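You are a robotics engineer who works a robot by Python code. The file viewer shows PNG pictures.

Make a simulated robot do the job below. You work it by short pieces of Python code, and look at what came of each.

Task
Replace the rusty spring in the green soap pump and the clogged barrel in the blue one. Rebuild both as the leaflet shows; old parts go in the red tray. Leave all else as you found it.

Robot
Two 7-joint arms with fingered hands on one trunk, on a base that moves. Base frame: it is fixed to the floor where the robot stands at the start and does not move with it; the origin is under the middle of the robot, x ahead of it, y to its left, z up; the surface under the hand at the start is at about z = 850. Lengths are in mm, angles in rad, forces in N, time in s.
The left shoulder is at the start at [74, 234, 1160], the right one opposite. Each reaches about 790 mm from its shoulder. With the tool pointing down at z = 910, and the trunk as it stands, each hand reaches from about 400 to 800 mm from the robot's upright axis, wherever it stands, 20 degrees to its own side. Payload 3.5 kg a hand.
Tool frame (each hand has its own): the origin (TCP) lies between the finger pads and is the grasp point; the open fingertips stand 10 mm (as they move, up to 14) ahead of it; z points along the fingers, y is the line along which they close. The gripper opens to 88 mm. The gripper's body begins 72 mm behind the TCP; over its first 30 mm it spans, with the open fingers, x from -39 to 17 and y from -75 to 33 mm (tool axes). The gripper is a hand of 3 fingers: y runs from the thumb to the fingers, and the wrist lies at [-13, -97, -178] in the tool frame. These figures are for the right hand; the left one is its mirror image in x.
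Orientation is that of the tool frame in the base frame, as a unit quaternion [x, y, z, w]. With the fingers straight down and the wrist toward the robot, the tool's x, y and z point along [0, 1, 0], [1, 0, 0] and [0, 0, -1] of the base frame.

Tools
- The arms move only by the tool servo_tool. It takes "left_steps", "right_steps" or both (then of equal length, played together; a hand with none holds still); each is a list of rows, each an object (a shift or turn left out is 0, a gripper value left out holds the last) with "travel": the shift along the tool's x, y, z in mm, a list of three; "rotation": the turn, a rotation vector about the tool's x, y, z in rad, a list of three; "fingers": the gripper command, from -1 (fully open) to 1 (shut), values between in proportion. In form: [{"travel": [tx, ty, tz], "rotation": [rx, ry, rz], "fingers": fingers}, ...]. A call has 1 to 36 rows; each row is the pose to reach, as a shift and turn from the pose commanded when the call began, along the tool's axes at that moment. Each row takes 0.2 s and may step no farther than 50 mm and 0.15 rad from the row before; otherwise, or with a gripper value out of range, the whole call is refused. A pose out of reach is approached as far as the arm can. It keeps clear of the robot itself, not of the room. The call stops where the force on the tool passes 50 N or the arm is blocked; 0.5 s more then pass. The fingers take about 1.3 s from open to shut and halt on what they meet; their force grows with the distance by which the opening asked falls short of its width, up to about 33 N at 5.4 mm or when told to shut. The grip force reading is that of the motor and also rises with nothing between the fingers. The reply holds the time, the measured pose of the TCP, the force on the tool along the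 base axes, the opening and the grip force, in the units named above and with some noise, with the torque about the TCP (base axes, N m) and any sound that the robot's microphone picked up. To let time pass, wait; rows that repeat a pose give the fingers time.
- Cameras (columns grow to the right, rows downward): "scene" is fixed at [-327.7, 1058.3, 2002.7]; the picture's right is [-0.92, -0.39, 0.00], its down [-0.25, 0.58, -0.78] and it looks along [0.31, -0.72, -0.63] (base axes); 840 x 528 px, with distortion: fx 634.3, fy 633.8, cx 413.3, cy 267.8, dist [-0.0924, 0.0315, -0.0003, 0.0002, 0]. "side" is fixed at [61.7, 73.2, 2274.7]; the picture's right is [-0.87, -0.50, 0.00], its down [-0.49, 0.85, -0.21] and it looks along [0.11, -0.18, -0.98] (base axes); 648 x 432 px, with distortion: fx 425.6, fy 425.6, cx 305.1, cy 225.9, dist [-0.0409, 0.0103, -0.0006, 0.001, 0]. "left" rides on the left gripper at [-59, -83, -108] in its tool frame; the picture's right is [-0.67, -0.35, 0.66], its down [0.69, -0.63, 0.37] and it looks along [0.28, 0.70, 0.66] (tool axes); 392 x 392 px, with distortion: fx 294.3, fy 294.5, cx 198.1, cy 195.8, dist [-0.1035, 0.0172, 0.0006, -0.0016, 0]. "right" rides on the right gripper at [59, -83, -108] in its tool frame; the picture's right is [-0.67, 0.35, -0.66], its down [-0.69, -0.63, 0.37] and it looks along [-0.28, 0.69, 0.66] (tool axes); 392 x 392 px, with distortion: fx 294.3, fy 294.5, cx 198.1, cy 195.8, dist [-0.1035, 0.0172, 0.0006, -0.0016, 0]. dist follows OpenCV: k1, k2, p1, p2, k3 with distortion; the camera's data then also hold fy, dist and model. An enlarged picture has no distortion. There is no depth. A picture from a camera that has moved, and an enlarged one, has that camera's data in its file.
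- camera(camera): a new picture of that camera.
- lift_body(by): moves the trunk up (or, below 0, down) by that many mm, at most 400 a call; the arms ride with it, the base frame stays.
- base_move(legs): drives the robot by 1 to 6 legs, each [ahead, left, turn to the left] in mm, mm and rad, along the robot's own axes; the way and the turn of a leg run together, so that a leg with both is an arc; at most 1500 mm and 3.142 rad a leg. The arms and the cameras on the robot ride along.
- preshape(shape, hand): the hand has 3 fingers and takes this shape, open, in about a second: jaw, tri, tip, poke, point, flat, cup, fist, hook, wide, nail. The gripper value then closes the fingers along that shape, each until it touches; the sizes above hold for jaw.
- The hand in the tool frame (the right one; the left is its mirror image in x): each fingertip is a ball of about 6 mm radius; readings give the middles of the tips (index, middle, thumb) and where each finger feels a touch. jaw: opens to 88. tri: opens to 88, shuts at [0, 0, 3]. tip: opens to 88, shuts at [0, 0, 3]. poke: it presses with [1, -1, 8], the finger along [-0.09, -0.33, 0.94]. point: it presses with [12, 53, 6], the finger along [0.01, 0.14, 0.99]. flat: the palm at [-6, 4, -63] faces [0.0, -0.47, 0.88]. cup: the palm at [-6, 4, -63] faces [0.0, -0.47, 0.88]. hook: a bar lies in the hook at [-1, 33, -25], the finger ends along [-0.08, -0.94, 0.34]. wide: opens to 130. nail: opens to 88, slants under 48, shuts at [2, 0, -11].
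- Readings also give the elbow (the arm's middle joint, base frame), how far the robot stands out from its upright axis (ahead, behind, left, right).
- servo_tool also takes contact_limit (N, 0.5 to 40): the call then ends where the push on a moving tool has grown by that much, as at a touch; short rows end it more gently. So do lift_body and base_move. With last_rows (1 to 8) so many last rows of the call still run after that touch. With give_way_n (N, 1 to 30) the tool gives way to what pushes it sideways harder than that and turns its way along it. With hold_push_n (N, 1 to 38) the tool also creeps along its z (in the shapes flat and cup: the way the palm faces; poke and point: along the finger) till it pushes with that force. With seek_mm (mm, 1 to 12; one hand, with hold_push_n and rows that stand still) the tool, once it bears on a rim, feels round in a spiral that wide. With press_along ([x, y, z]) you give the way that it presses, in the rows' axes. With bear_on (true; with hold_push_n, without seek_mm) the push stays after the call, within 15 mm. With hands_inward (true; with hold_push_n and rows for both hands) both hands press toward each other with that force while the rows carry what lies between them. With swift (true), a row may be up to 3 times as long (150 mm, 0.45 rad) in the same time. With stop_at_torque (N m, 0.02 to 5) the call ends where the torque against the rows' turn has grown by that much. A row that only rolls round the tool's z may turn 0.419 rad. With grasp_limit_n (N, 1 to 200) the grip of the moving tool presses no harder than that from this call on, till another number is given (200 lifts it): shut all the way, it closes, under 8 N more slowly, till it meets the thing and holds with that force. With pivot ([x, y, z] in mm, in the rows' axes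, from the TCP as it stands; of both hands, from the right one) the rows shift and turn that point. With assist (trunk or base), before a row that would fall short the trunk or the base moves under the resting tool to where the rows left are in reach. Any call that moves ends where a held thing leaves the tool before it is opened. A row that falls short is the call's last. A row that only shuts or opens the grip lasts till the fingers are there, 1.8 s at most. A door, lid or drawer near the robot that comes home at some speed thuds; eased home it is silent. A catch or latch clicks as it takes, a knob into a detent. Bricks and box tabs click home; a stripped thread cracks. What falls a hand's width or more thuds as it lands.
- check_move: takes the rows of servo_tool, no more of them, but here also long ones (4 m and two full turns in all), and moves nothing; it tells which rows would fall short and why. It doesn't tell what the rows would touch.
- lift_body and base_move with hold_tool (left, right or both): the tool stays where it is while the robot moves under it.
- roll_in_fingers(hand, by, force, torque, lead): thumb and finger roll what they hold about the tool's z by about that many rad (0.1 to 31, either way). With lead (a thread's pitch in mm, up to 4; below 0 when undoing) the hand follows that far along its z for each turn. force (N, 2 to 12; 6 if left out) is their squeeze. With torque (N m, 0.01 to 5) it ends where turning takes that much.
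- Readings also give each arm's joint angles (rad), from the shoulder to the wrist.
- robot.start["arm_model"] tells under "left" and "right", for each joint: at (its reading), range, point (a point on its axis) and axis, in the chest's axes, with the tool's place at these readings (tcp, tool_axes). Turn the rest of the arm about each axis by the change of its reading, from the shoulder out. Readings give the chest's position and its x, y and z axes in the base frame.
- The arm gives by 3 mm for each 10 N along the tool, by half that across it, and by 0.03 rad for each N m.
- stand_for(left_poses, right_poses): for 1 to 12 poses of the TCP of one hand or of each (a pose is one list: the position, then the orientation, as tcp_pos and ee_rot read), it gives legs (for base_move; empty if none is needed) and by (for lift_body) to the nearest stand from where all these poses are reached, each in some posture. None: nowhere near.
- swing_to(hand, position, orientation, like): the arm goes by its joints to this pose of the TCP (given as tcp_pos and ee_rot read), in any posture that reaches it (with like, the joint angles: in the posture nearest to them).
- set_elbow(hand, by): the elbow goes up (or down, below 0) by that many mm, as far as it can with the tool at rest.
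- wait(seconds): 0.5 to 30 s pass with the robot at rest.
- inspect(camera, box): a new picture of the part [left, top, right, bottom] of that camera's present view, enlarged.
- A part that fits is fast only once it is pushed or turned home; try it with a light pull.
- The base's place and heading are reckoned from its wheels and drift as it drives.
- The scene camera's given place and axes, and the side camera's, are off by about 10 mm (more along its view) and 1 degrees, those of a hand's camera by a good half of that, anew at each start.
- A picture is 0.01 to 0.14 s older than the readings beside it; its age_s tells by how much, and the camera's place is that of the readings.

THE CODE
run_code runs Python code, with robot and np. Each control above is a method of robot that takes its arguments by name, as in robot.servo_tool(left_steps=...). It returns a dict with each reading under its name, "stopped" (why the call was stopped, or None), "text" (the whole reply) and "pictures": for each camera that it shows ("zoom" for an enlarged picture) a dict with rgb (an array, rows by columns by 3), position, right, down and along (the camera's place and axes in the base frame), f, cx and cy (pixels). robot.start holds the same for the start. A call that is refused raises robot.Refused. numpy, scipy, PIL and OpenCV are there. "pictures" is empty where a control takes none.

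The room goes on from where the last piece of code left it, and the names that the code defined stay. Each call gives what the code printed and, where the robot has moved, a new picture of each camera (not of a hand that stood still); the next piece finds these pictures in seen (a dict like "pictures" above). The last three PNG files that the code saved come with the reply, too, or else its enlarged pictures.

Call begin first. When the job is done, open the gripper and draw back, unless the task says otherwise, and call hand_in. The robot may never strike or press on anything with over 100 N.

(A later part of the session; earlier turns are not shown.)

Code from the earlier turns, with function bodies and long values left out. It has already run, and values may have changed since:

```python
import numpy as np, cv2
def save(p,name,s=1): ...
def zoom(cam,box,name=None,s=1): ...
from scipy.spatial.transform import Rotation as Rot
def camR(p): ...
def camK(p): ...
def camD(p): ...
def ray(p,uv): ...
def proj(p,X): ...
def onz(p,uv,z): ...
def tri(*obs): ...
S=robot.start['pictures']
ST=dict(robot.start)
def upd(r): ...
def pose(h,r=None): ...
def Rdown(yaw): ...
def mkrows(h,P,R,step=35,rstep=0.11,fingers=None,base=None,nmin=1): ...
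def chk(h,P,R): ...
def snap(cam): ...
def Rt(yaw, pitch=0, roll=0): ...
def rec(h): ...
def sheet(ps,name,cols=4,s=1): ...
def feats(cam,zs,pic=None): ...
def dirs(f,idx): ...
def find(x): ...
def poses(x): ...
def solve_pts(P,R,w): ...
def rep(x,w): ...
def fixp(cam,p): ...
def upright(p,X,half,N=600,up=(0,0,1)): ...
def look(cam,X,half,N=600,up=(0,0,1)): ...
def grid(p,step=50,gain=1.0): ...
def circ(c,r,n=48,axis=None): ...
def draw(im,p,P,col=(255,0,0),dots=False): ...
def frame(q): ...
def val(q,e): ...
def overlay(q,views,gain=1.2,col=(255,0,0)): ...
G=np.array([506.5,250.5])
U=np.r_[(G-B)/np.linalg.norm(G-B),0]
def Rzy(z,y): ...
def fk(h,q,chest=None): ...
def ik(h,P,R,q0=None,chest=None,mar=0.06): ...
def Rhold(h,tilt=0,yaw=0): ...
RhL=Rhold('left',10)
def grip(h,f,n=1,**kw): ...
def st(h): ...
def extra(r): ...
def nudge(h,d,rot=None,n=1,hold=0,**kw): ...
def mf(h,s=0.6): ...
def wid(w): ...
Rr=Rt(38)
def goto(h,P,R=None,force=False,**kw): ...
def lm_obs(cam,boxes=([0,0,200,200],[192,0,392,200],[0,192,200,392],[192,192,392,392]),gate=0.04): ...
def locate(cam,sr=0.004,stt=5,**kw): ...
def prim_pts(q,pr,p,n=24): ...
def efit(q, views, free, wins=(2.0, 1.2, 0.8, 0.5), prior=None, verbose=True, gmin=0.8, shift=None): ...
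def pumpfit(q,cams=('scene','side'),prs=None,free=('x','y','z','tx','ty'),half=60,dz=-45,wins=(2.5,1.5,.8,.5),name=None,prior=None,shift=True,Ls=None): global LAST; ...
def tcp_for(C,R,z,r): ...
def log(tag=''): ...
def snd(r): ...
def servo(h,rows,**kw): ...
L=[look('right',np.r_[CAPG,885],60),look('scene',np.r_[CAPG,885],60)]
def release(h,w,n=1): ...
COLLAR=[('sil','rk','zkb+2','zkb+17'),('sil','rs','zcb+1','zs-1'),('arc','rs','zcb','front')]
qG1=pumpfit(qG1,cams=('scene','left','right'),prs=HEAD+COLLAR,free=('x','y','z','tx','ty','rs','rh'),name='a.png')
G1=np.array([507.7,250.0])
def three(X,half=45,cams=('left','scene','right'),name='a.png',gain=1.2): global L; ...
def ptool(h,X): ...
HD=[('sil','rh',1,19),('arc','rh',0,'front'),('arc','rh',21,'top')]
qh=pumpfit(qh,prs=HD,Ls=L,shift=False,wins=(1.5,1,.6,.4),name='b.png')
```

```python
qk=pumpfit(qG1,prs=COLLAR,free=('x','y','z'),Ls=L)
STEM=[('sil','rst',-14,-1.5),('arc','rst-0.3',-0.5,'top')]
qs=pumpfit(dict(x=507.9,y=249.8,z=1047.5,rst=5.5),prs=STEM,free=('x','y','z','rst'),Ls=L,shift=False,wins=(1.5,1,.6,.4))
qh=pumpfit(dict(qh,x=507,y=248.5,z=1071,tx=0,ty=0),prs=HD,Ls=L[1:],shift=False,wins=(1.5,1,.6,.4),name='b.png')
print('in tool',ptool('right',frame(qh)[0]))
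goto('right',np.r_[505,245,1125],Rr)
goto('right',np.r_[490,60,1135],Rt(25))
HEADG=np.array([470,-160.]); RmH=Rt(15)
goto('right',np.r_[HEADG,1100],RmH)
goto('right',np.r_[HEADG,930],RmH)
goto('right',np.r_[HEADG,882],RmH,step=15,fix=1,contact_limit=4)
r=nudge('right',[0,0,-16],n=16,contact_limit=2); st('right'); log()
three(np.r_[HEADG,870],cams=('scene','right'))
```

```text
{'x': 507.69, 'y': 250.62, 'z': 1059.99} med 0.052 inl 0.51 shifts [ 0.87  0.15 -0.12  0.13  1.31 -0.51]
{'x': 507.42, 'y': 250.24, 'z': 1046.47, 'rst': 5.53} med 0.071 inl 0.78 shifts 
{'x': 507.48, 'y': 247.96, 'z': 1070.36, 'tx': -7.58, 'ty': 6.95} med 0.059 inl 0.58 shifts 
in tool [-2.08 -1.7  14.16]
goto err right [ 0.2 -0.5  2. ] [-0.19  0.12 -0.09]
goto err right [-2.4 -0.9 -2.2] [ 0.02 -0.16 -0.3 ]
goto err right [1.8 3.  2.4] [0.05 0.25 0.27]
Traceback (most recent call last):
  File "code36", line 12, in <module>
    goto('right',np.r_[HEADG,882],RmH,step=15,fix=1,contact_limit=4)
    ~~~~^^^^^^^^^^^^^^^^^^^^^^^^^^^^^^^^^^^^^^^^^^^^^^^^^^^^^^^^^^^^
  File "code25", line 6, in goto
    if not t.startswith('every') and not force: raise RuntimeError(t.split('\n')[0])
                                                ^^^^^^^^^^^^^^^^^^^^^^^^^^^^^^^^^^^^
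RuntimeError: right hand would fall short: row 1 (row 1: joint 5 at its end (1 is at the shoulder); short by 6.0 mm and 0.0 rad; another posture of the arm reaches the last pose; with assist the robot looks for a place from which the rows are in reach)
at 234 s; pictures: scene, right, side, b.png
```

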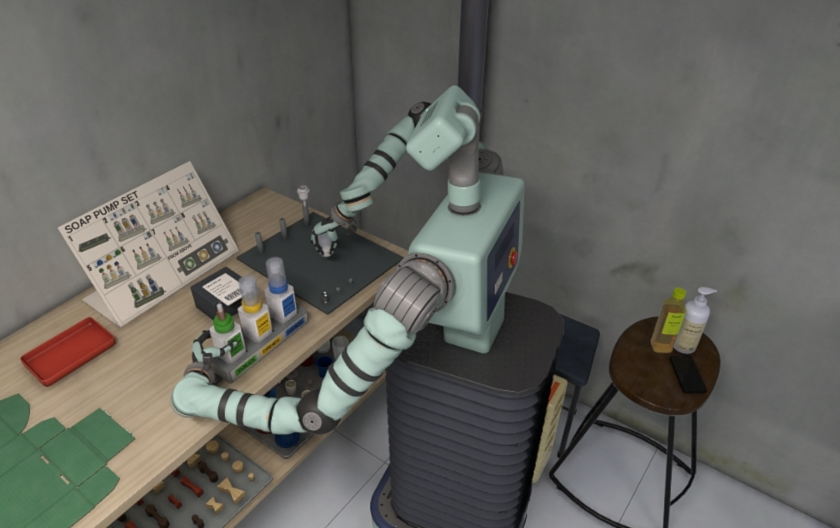

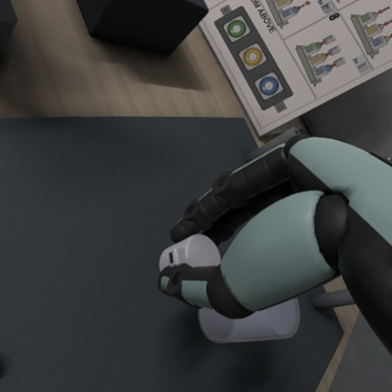

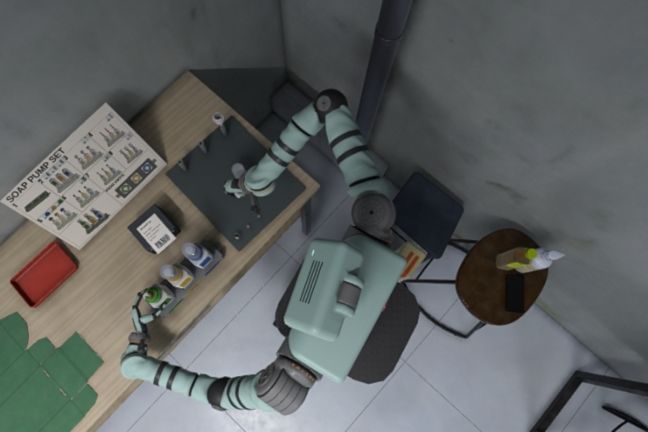

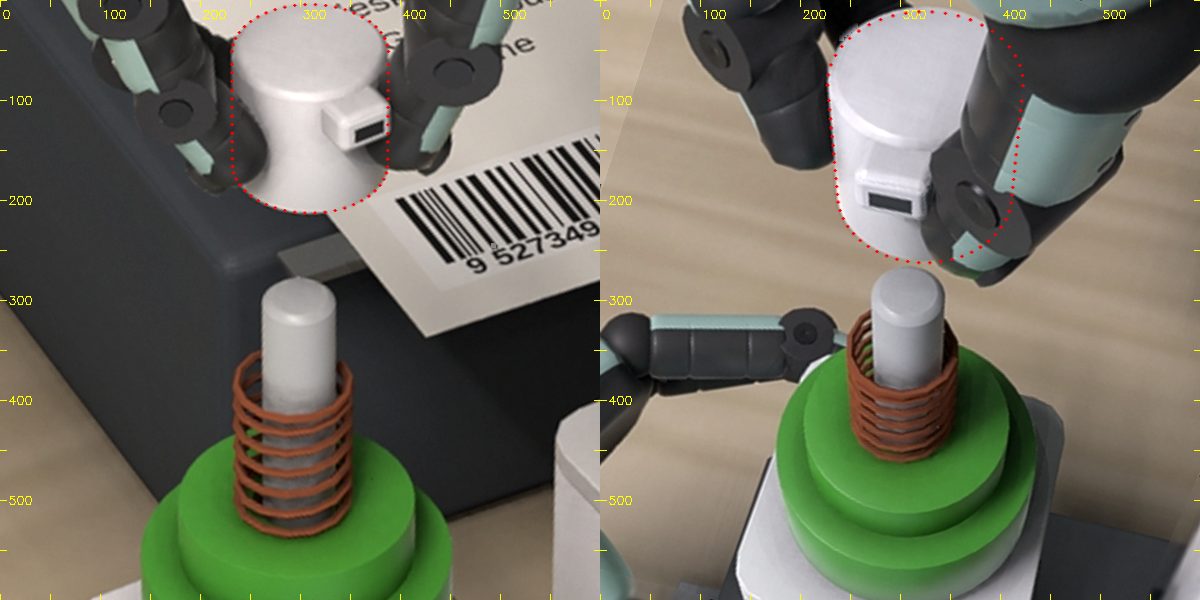

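```python
print(ST['right_joint angles'])
for xy in ([470,-160],[500,-130],[540,-120]):
    for yw in (-15,0,15,30):
        print(xy,yw,chk('right',np.r_[xy,868],Rt(yw)).split('\n')[0][:110])
for yw in (-30,-15,0,15,30):
    print('spring',yw,chk('right',np.r_[411,-42,872],Rt(yw)).split('\n')[0][:110])
```

```text
[1.513, 1.093, -1.782, 2.068, -2.737, 0.998, -1.922]
[470, -160] -15 every row is in reach
[470, -160] 0 right hand would fall short: row 1 (row 1: joint 5 at its end (1 is at the shoulder); short by 33.0 mm and 0.1
[470, -160] 15 right hand would fall short: row 1 (row 1: joint 5 at its end (1 is at the shoulder); short by 18.0 mm and 0.0
[470, -160] 30 every row is in reach
[500, -130] -15 every row is in reach
[500, -130] 0 every row is in reach
[500, -130] 15 every row is in reach
[500, -130] 30 every row is in reach
[540, -120] -15 every row is in reach
[540, -120] 0 every row is in reach
[540, -120] 15 every row is in reach
[540, -120] 30 every row is in reach
spring -30 every row is in reach
spring -15 every row is in reach
spring 0 right hand would fall short: row 1, 2 (row 1: joint 5 at its end (1 is at the shoulder); short by 24.0 mm and 
spring 15 right hand would fall short: row 1, 2 (row 1: joint 5 at its end (1 is at the shoulder); short by 23.0 mm and 
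spring 30 right hand would fall short: row 1, 2 (row 1: joint 5 at its end (1 is at the shoulder); short by 9.0 mm and 0
at 234 s; pictures: scene, side
```

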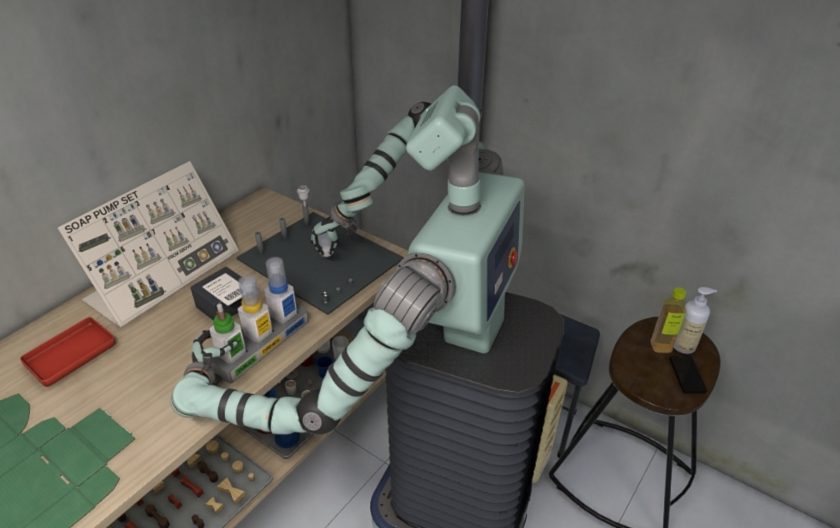

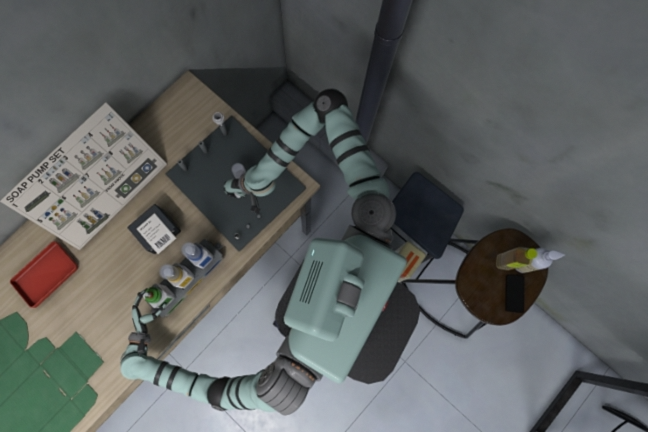

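```python
HEADG=np.array([520,-120.])
goto('right',np.r_[HEADG,935],RmH)
goto('right',np.r_[HEADG,882],RmH,step=15,fix=1,contact_limit=4)
r=nudge('right',[0,0,-16],n=16,contact_limit=2); st('right'); log()
headG_put=pose('right')
release('right',44); st('right')
nudge('right',[0,0,45],n=4,contact_limit=4)
c=headG_put[0]+headG_put[1].apply([-2,-1.7,14.2])
qhm=pumpfit(dict(qh,x=c[0],y=c[1],z=857.5,tx=0,ty=0),cams=('scene','right'),prs=HD,free=('x','y','z'),dz=10,half=40,wins=(4,2.5,1.5,.8,.5),name='a.png'); print(c)
```

```text
> stopped in row 14 (right hand): the force on the tool changed by as much as was asked; the commanded pose now lies on the row's line, as far along as the tool got
right p [ 519.3 -120.   870.7] F [-0.2, -0.8, 1.4] T [-0.01, 0.0, -0.01] w 12.4 gf 9.7 tips [[8.2, 8.5, 2.9], [-8.4, 12.8, 1.9], [0.1, -14.5, 2.2]]
 R [ 519.4 -120.1  870.7] [-0.04 -0.26  1.25] 12.4 | L [510.3 253.5 946.4] [ 0.14 -0.14  1.64] 44.0
right p [ 519.5 -120.   870.9] F [0.2, 0.1, -0.3] T [-0.05, 0.0, -0.02] w 43.0 gf 0.0 tips [[8.5, 28.3, 4.0], [-6.0, 27.7, 3.9], [0.1, -28.3, 2.9]]
{'x': 517.5, 'y': -126.21, 'z': 858.45} med 0.055 inl 0.88 shifts [ 0.18 -0.07 -0.16 -0.67]
[ 518.22 -122.5   856.51]
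at 246 s; pictures: scene, right, side, a.png
```

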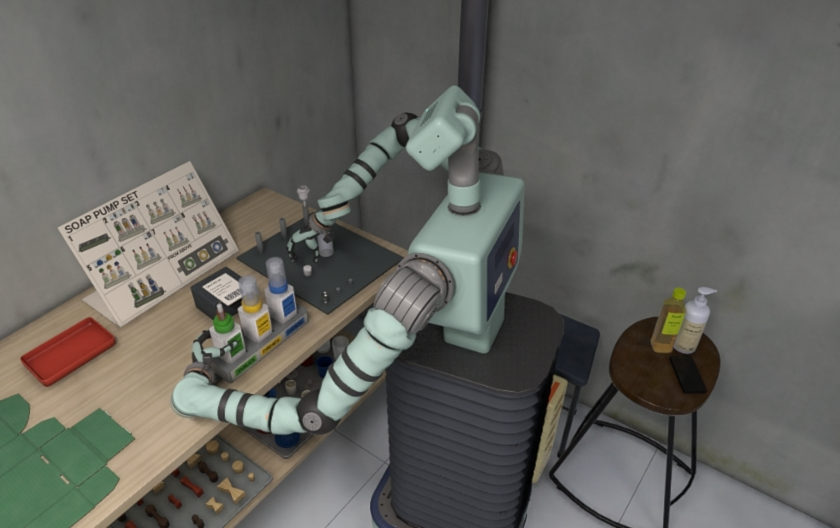

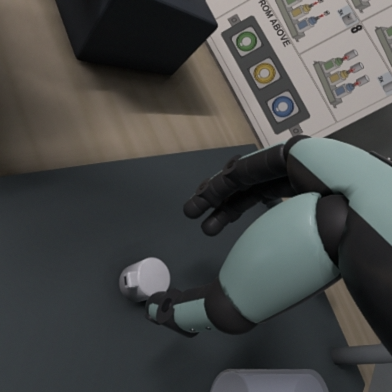

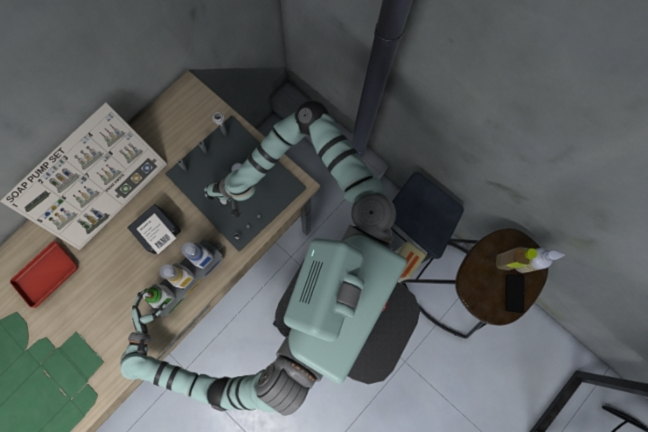

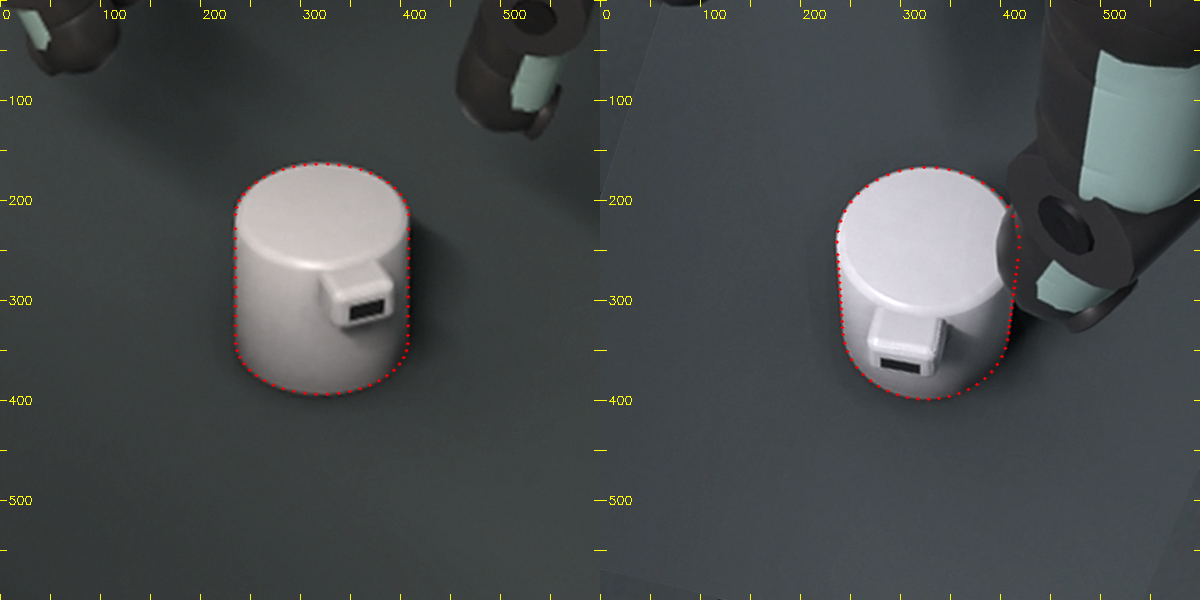

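```python
HEADG=np.array([qhm['x'],qhm['y']])
goto('right',np.r_[500,-120,1050],RmH)
goto('right',np.r_[450,-60,1120],Rt(20,10))
release('left',84); st('left')
goto('left',np.r_[G,947]+U*90,RhL,step=15,contact_limit=5)
goto('left',np.r_[G,1090]+U*110,RhL)
RlG=Rt(-25)
goto('left',np.r_[G,1130]+U*60,RlG)
upd(robot.preshape(shape='tri',hand='left'))
goto('left',np.r_[G,1090],RlG,fix=1); grip('left',wid(42)); st('left'); print(ST['left_joint angles'])
three(np.r_[G1,1025],cams=('left','scene','right'))
```

```text
goto err right [-2.3  1.1  0.4] [-0.09  0.07  0.27]
goto err right [ 1.7 -0.8  0.8] [-0.35 -0.03 -0.09]
left p [510.4 253.7 946. ] F [-1.0, -0.8, -0.9] T [-0.01, 0.01, 0.0] w 79.1 gf 0.1 tips [[-5.8, 48.1, 2.9], [8.3, 47.8, 2.9], [0.6, -48.8, 2.2]]
left p [ 507.1  250.7 1089. ] F [-0.3, 0.1, -0.4] T [-0.02, -0.03, 0.01] w 42.5 gf 0.1 tips [[-6.6, 27.7, 4.2], [6.7, 26.4, 2.6], [0.3, -27.0, 2.9]]
[0.801, 0.962, -0.244, 1.916, 1.712, -1.881, 0.892]
at 267 s; pictures: scene, right, left, side, a.png
```

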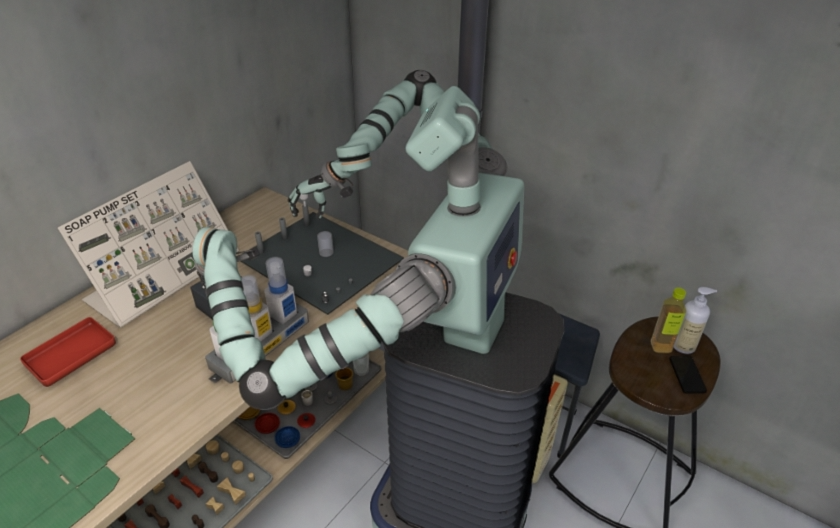

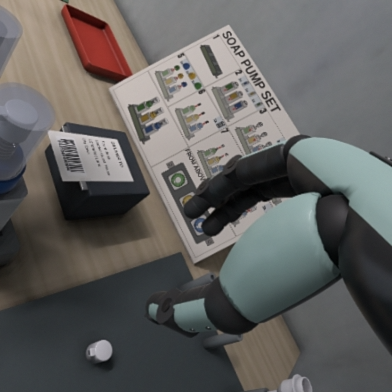

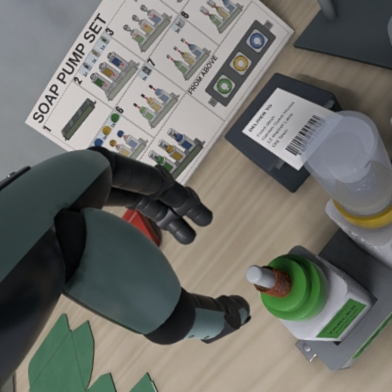

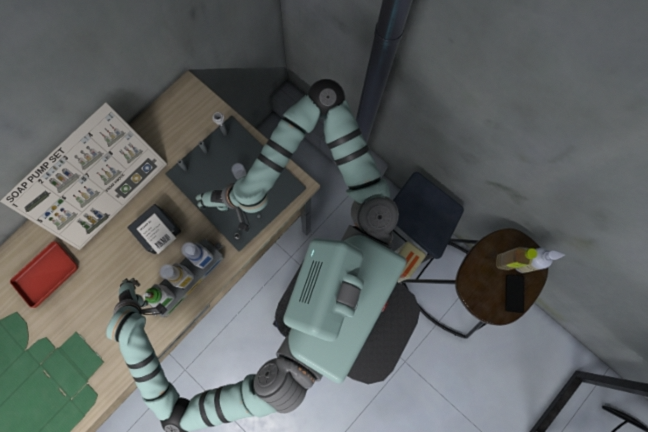

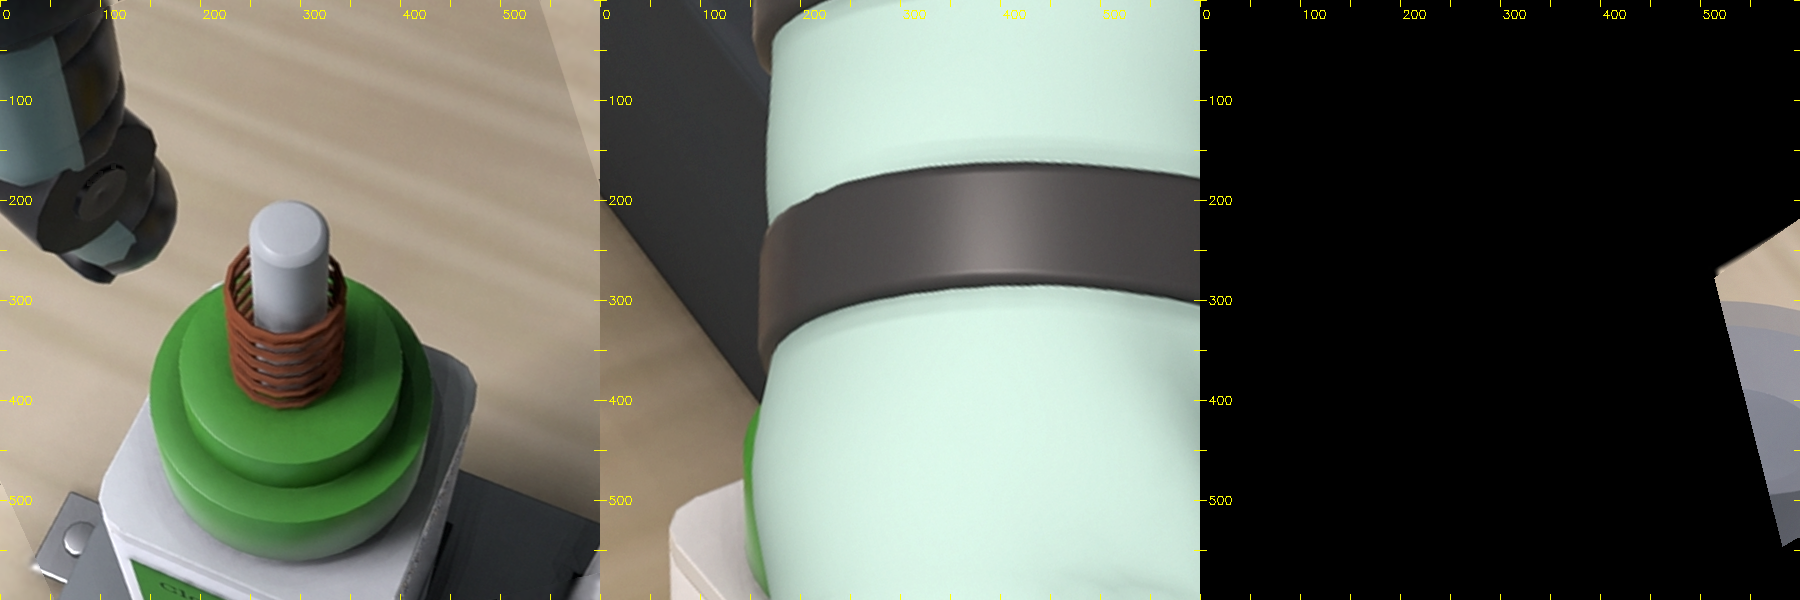

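```python
COL2=[('sil','rk','zkb+2','zkb+17'),('sil','rs','zcb+1','zs-1'),('arc','rs','zs','front'),('arc','rk','zcb','front'),('sil',5.5,-27,-15),('arc',5.3,-14,'top')]
qG2=pumpfit(dict(qG1,tx=0,ty=0,z=1060.3),cams=('left','side'),prs=COL2,free=('x','y'),half=45,dz=-40,name='b.png')
G2=np.array([qG2['x'],qG2['y']])
P=np.r_[G2+[0,0.8],1023]-RlG.apply([1.5,-1,0])
goto('left',P+[0,0,30],RlG,step=12,contact_limit=4)
goto('left',P,RlG,step=8,contact_limit=3,fix=2); st('left')
r=grip('left',1,grasp_limit_n=3); st('left'); print(r.get('left_touch')); log()
three(np.r_[G2,1025],cams=('left','side'))
```

```text
{'x': 506.8, 'y': 251.1} med 0.08 inl 0.81 shifts [-0.16  0.06  0.56  0.14]
left p [ 507.9  251.2 1023.5] F [-0.7, -0.1, 0.7] T [0.01, -0.01, -0.01] w 42.5 gf 0.1 tips [[-7.1, 26.7, 4.1], [6.7, 26.4, 2.6], [-0.2, -27.8, 3.4]]
left p [ 507.8  251.  1023.6] F [-0.2, 0.4, -0.3] T [0.0, -0.01, 0.01] w 9.2 gf 3.3 tips [[-7.4, 8.2, 3.8], [6.7, 10.3, 2.6], [0.3, -16.0, 3.1]]
[[-6.6, 3.4, 4.1], [3.0, 6.0, 2.6], [-0.5, -10.1, 2.4]]
 R [ 451.8  -60.8 1120.7] [ 0.08 -0.05 -0.16] 43.0 | L [ 507.7  250.9 1023.6] [ 0.3  -0.16 -0.18] 9.2
at 274 s; pictures: scene, left, side, b.png, a.png
```

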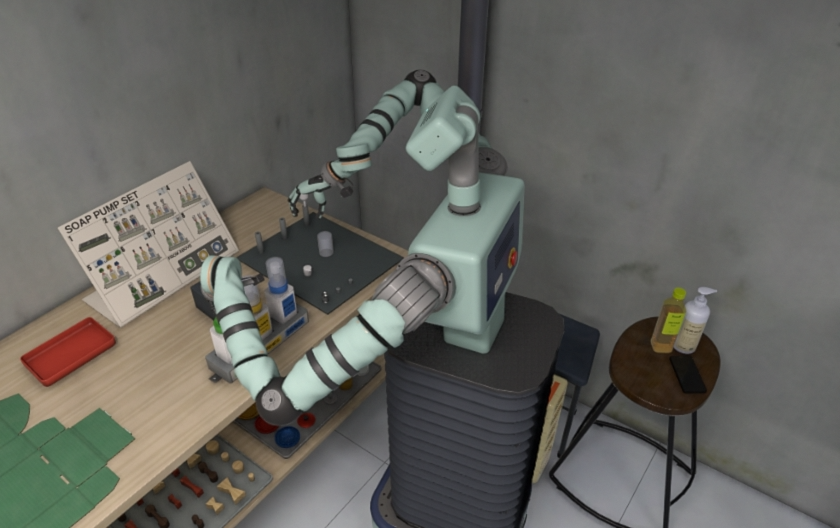

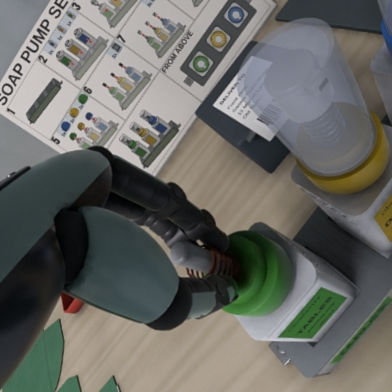

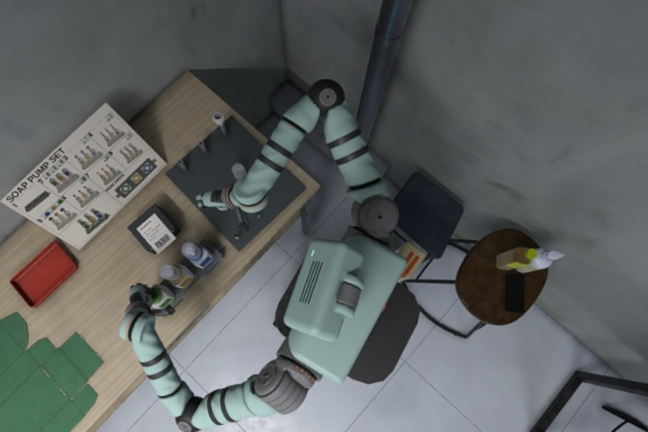

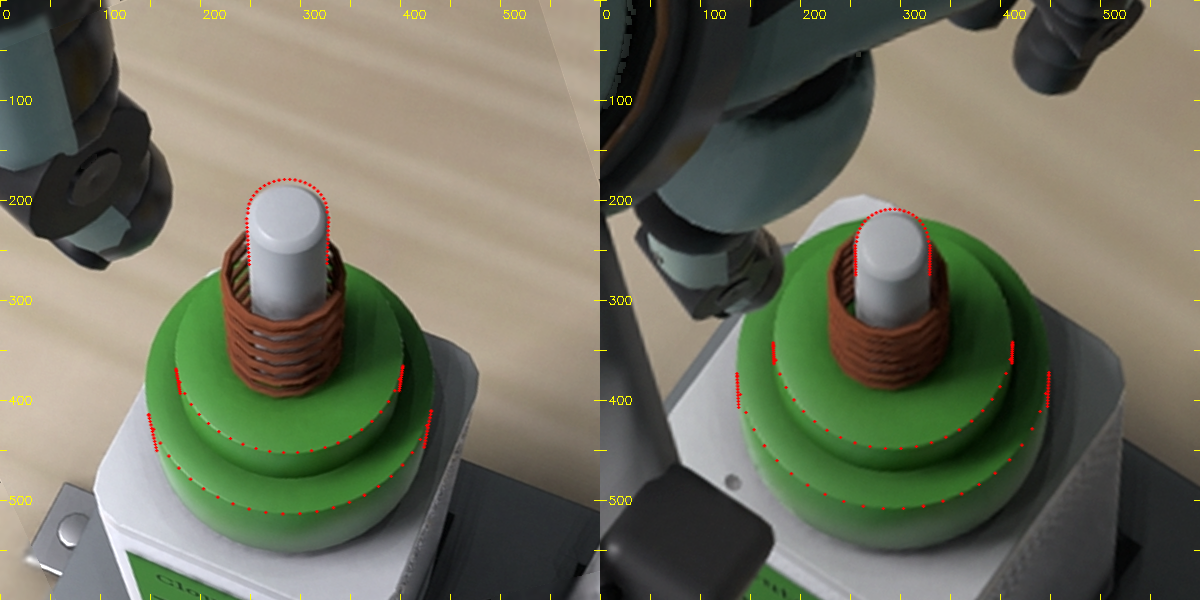

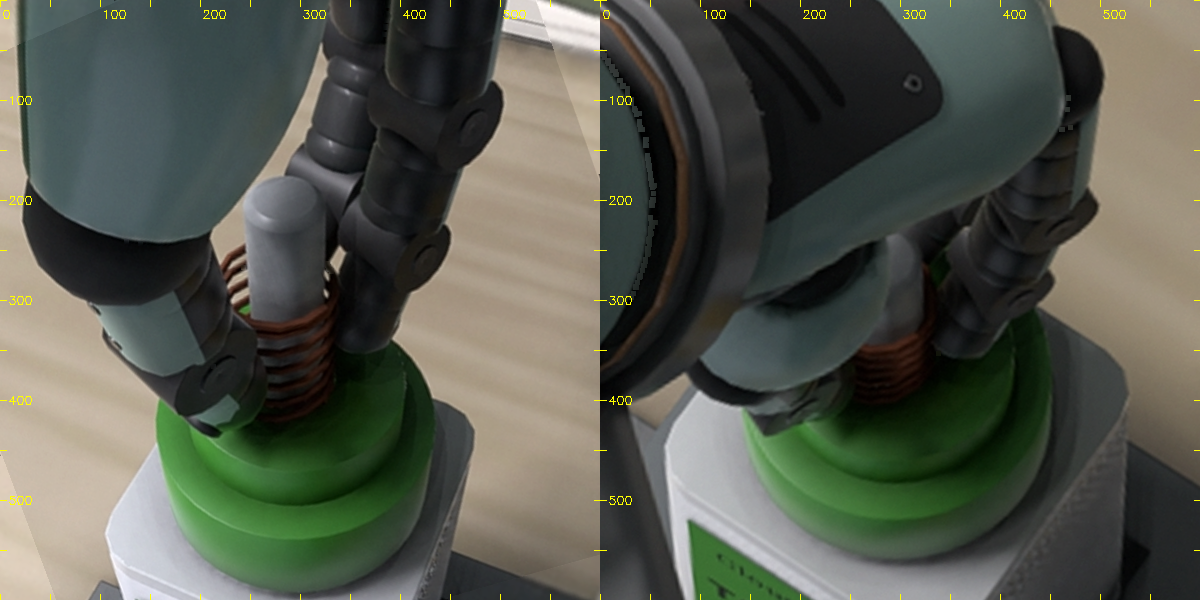

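```python
d=RlG.apply([0,1.2,0])
r=nudge('left',d+[0,0,12],n=6,contact_limit=3); log()
three(np.r_[G2,1035],cams=('left','side'),name='b.png')
if not r['stopped']:
    r=nudge('left',[0,0,45],n=12,contact_limit=3); log(); st('left')
three(np.r_[G2,1055],cams=('left','side'),half=55)
for uv in [(9,280),(55,239),(78,263),(31,308)]: print('tray',onz(fixp('side',S['side']),uv,872))
for uv in [(21,359),(90,317),(116,340),(46,386)]: print('tray',onz(fixp('scene',S['scene']),uv,872))
```

```text
R [ 451.8  -60.8 1120.7] [ 0.07 -0.08  0.2 ] 43.0 | L [ 508.7  251.1 1036.3] [ 0.17 -0.07  0.19] 8.2
 R [ 451.8  -60.7 1120.7] [-0.01 -0.1   0.4 ] 43.0 | L [ 509.1  250.9 1080.4] [ 0.   -0.24  0.16] 7.8
left p [ 509.1  250.9 1080.4] F [-0.6, -0.2, -0.4] T [0.0, 0.02, 0.0] w 7.8 gf 2.9 tips [[-7.6, 7.2, 3.7], [6.6, 9.8, 2.2], [1.2, -16.5, 2.4]]
tray [1006.14  474.34  872.  ]
tray [952.24 280.24 872.  ]
tray [832.26 306.59 872.  ]
tray [882.07 509.78 872.  ]
tray [996.79 477.71 872.  ]
tray [951.36 286.62 872.  ]
tray [821.51 323.8  872.  ]
tray [865.03 515.11 872.  ]
at 279 s; pictures: scene, left, side, b.png, a.png
```

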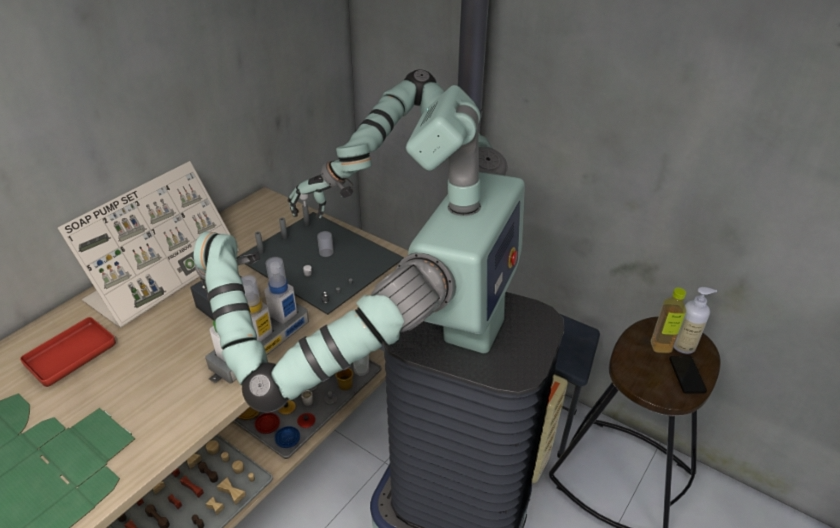

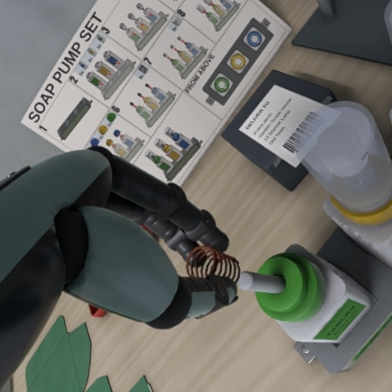

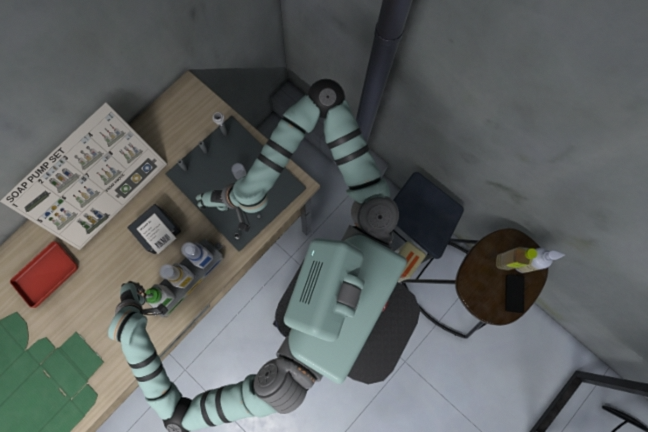

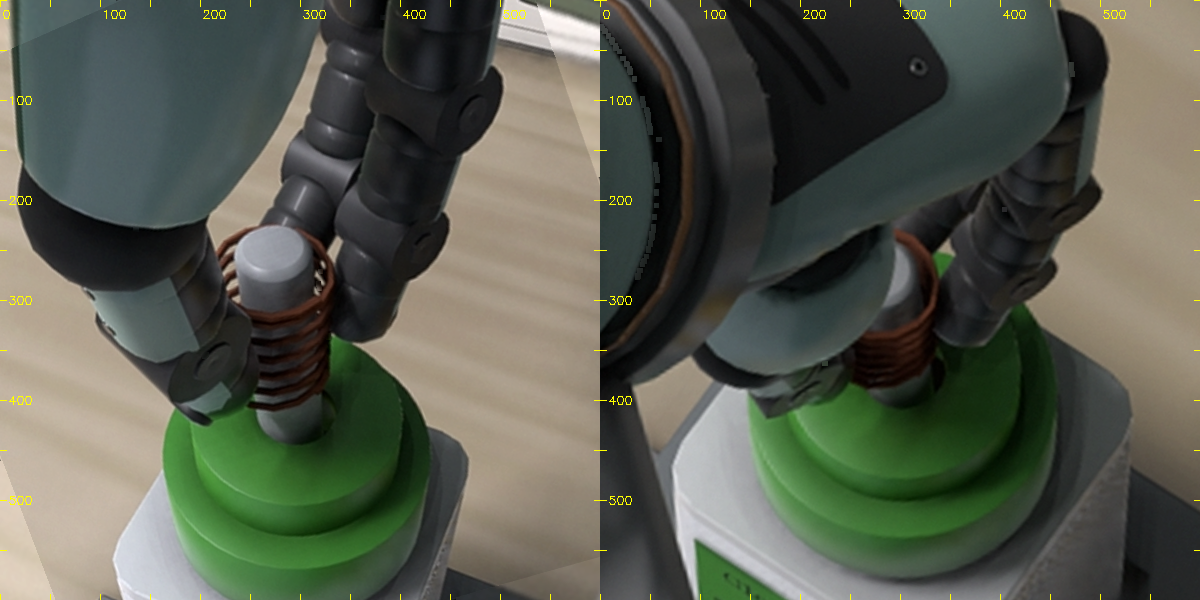

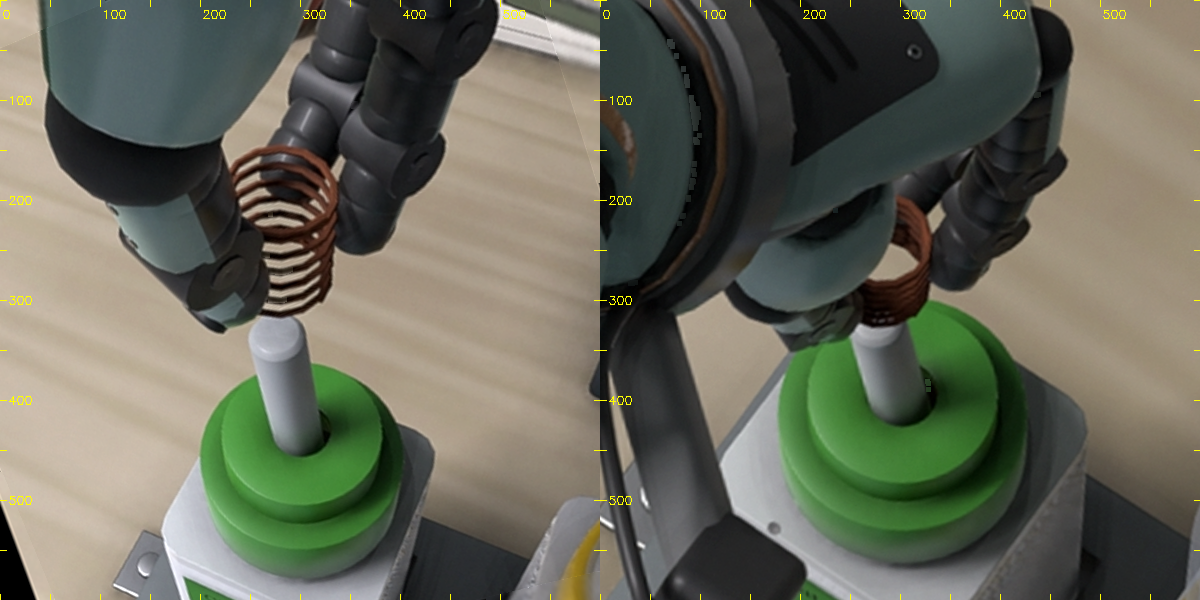

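```python
def chest_at(z):
    pit=0.143+(1148.9-z)*0.001; return np.array([15.4+(1148.9-z)*0.29+5,0.7,z-3]),Rot.from_euler('y',pit).as_matrix()
def segd(a,b,c0,c1):
    t=np.linspace(0,1,30)[:,None]; A=a+(b-a)*t; C=c0+(c1-c0)*t
    return np.linalg.norm(A[:,None]-C[None],axis=2).min()
for zc in (1100,1050,1000,950):
    for P,R in (((865,400,885),Rt(-10,40)),((865,400,885),Rt(10,40)),((865,400,885),Rt(0,55)),((865,400,885),Rt(-20,55)),((880,450,885),Rt(0,50))):
        q,e,pts=ik('left',np.array(P,float),R,chest=chest_at(zc))
        c0,c1=np.r_[G,860],np.r_[G,1050]
        print(zc,P,round(e),q,'elb',pts[3].round(),'wr',pts[5].round(),'clear',round(min(segd(pts[1],pts[3],c0,c1),segd(pts[3],pts[5],c0,c1))))
```

```text
1100 (865, 400, 885) 49 [ 1.33  0.61 -0.23  0.19  2.12 -0.45 -1.34] elb [ 372.  330. 1034.] wr [636. 421. 968.] clear 119
1100 (865, 400, 885) 29 [ 1.38  0.57 -0.75  0.19  0.22 -0.05  0.92] elb [ 379.  305. 1032.] wr [650. 372. 964.] clear 83
1100 (865, 400, 885) 38 [ 1.31  0.61 -1.    0.19  0.79  0.41  0.37] elb [ 368.  318. 1009.] wr [631. 398. 922.] clear 105
1100 (865, 400, 885) 69 [ 1.34  0.7  -1.53  0.2   0.68  0.73  0.77] elb [ 362.  342. 1014.] wr [618. 442. 931.] clear 137
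1100 (880, 450, 885) 63 [ 1.34  0.68 -1.23  0.2   0.78  0.34  0.63] elb [ 366.  337. 1021.] wr [626. 432. 944.] clear 129
1050 (865, 400, 885) 26 [ 1.46  0.7  -0.58  0.19  2.35 -0.48 -1.2 ] elb [ 390.  336. 1005.] wr [657. 432. 961.] clear 120
1050 (865, 400, 885) 4 [ 1.54  0.65 -1.27  0.2   1.21 -0.08  0.45] elb [ 398.  309. 1005.] wr [673. 378. 959.] clear 83
1050 (865, 400, 885) 10 [ 1.41  0.66 -0.95  0.19  0.55  0.37  0.57] elb [388. 324. 979.] wr [654. 408. 911.] clear 106
1050 (865, 400, 885) 44 [ 1.36  0.63  0.36  0.19  2.05 -0.8  -1.6 ] elb [380. 348. 983.] wr [640. 454. 919.] clear 138
1050 (880, 450, 885) 38 [ 1.47  0.75 -1.43  0.2   0.77  0.34  0.83] elb [385. 342. 991.] wr [647. 443. 933.] clear 129
1000 (865, 400, 885) 8 [ 1.58  0.75 -0.49  0.19  2.12 -0.57 -1.01] elb [406. 340. 979.] wr [674. 441. 959.] clear 119
1000 (865, 400, 885) 0 [ 1.4   0.76 -0.44  0.65  0.57 -0.48  0.57] elb [392. 359. 935.] wr [677. 380. 959.] clear 116
1000 (865, 400, 885) 0 [ 1.36  0.85 -0.74  0.62  0.88  0.09  0.26] elb [379. 380. 929.] wr [664. 413. 908.] clear 143
1000 (865, 400, 885) 23 [ 1.47  0.74 -0.15  0.19  2.49 -0.79 -1.52] elb [398. 353. 954.] wr [659. 466. 912.] clear 137
1000 (880, 450, 885) 17 [ 1.59  0.8  -1.47  0.2   0.53  0.33  1.11] elb [402. 347. 963.] wr [666. 454. 927.] clear 129
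950 (865, 400, 885) 0 [ 1.54  0.8  -0.12  0.5   1.49 -0.71 -0.55] elb [409. 365. 915.] wr [682. 445. 959.] clear 137
950 (865, 400, 885) 0 [ 1.44  0.84 -0.38  0.84  0.63 -0.68  0.61] elb [398. 378. 890.] wr [677. 380. 959.] clear 128
950 (865, 400, 885) 0 [ 1.3   0.84 -0.27  0.86  0.9  -0.24  0.05] elb [382. 391. 858.] wr [664. 413. 908.] clear 150
950 (865, 400, 885) 6 [ 1.59  0.8  -0.22  0.19  2.45 -0.82 -1.38] elb [413. 358. 928.] wr [674. 477. 908.] clear 137
950 (880, 450, 885) 0 [ 1.6   0.77  0.04  0.25  1.68 -0.44 -1.1 ] elb [415. 354. 929.] wr [681. 463. 925.] clear 130
at 279 s; pictures: none, as the robot has not moved
```

```python
grip('left',1,grasp_limit_n=5)
goto('left',np.r_[530,260,1140],Rt(-15))
goto('right',np.r_[450,-100,1160],Rt(15,10))
r=upd(robot.base_move(legs=[[58,280,0]])); snd(r); print(ST['robot x, y, heading']); st('left'); st('right')
r=upd(robot.lift_body(by=-110,hold_tool='both')); snd(r); print(ST['chest position']); st('left'); st('right'); print(ST['left_elbow'],ST['right_elbow'])
for P,R in (((875,420,960),Rt(-10,30)),((875,420,878),Rt(-10,30)),((875,420,878),Rt(-10,40)),((875,420,878),Rt(0,25))): print(chk('left',P,R).split('\n')[0])
```

```text
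goto err left [-2.8  1.1 -0.5] [ 0.07 -0.09  0.05]
[63.2, 286.8, -0.001]
left p [ 587.8  547.7 1139.2] F [1.1, 1.1, 0.4] T [-0.01, -0.01, 0.02] w 8.2 gf 5.0 tips [[-7.9, 8.0, 3.7], [6.6, 9.8, 2.2], [0.1, -15.4, 3.3]]
right p [ 509.1  189.8 1159. ] F [0.3, 0.1, 0.2] T [-0.01, 0.02, 0.02] w 43.0 gf 0.0 tips [[8.5, 28.3, 4.0], [-6.0, 27.7, 3.9], [0.1, -28.3, 2.9]]
[89.7, 287.9, 1104.8]
left p [ 586.8  545.4 1140.9] F [-0.7, -0.5, 0.4] T [0.02, -0.03, 0.0] w 7.3 gf 4.6 tips [[-7.9, 8.0, 3.7], [8.7, 10.4, 4.1], [0.1, -15.4, 3.3]]
right p [ 507.4  187.2 1159.9] F [-0.5, -0.1, 0.4] T [0.02, 0.02, -0.01] w 43.0 gf 0.0 tips [[8.5, 28.3, 4.0], [-6.0, 27.7, 3.9], [0.1, -28.3, 2.9]]
[350.7, 743.9, 1129.7] [309.7, -134.8, 1298.4]
every row is in reach
every row is in reach
every row is in reach
every row is in reach
at 286 s; pictures: scene, right, left, side
```

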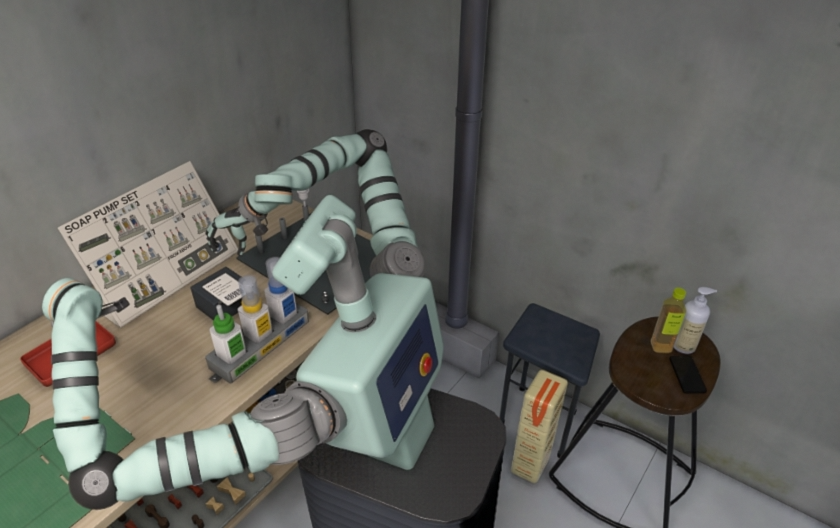

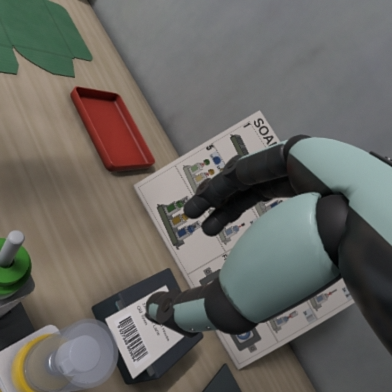

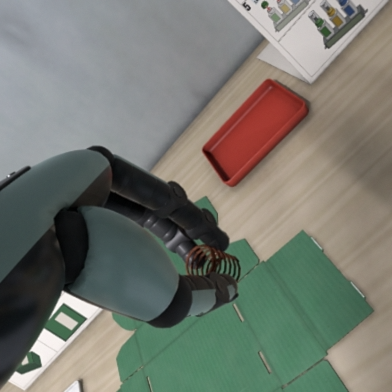

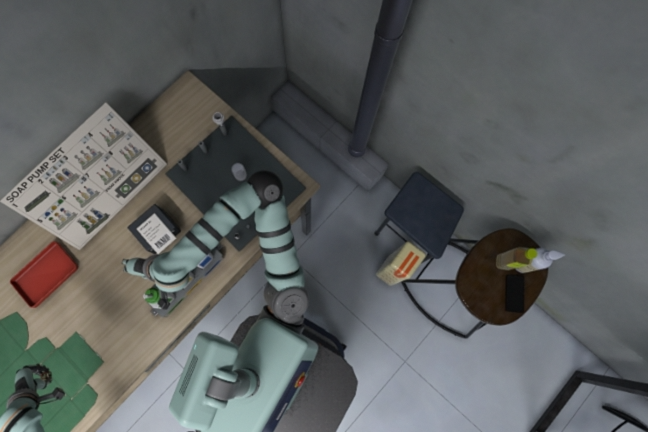

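```python
TS=np.array([905,462.]); Rtr=Rt(-10,15)
print(chk('left',np.r_[TS,872],Rtr))
goto('left',np.r_[TS,980],Rtr); print(ST['left_joint angles'],ST['left_elbow'])
goto('left',np.r_[TS,895],Rtr,step=15,contact_limit=4)
r=nudge('left',[0,0,-28],n=20,contact_limit=1.5); st('left'); log()
three(np.r_[TS,870],cams=('left','scene','side'),half=80)
```

```text
left hand would fall short: row 5 (row 5: the arm is stretched; short by 49.0 mm and 0.035 rad; the last pose is in reach with the trunk moved by -100.0 mm; with assist the robot looks for a place from which the rows are in reach)
left fingertips at the last pose, as now bent (base frame): [[913.0, 455.0, 869.0], [918.0, 471.0, 870.0], [892.0, 467.0, 864.0]]
Traceback (most recent call last):
  File "code44", line 4, in <module>
    goto('left',np.r_[TS,980],Rtr); print(ST['left_joint angles'],ST['left_elbow'])
    ~~~~^^^^^^^^^^^^^^^^^^^^^^^^^^
  File "code25", line 6, in goto
    if not t.startswith('every') and not force: raise RuntimeError(t.split('\n')[0])
                                                ^^^^^^^^^^^^^^^^^^^^^^^^^^^^^^^^^^^^
RuntimeError: left hand would fall short: row 4 (row 4: the arm is stretched; short by 40.0 mm and 0.035 rad; the last pose is in reach with the trunk moved by -100.0 mm; with assist the robot looks for a place from which the rows are in reach)
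at 286 s; pictures: scene, side
```

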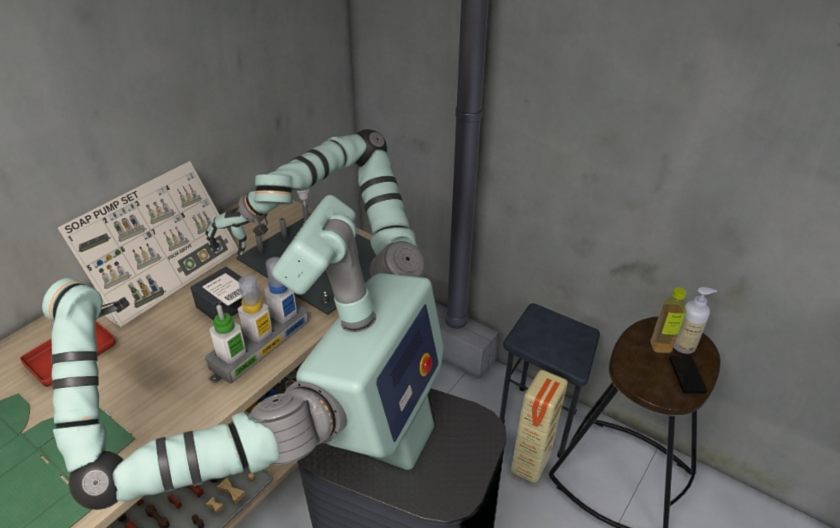

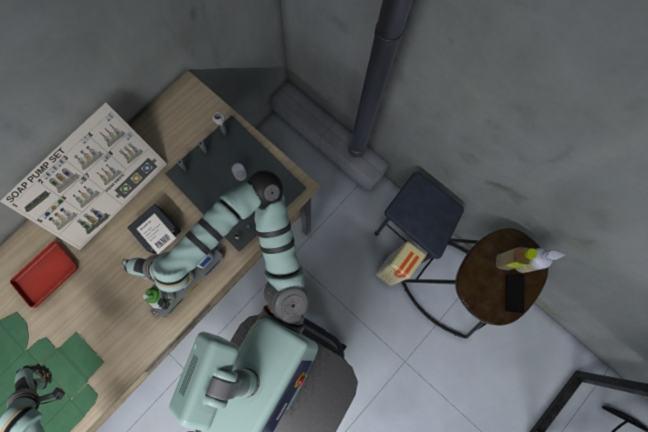

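```python
r=upd(robot.lift_body(by=-50,hold_tool='both')); snd(r); print(ST['chest position'],ST['left_elbow'],ST['right_elbow'])
TS=np.array([898,462.]); Rtr=Rt(-10,28)
print(chk('left',np.r_[TS,872],Rtr))
goto('left',np.r_[TS,980],Rtr); print(ST['left_joint angles'],ST['left_elbow'])
goto('left',np.r_[TS,895],Rtr,step=15,contact_limit=4); print(ST['left_elbow'])
three(np.r_[TS,870],cams=('left','scene','side'),half=80)
```

```text
[110.4, 288.1, 1051.7] [369.6, 743.5, 1118.4] [315.4, -129.0, 1260.0]
every row is in reach
left fingertips at the last pose, as now bent (base frame): [[905.0, 455.0, 870.0], [910.0, 470.0, 871.0], [886.0, 468.0, 861.0]]
goto err left [ 2.1  0.7 -2.8] [0.38 0.11 0.14]
[1.538, 0.536, -0.391, 0.829, 0.859, -0.974, 0.463] [464.5, 573.7, 1005.0]
goto err left [-0.6 -0.2  2. ] [-0.06  0.07  0.2 ]
[454.8, 575.2, 963.3]
at 295 s; pictures: scene, left, side, a.png
```

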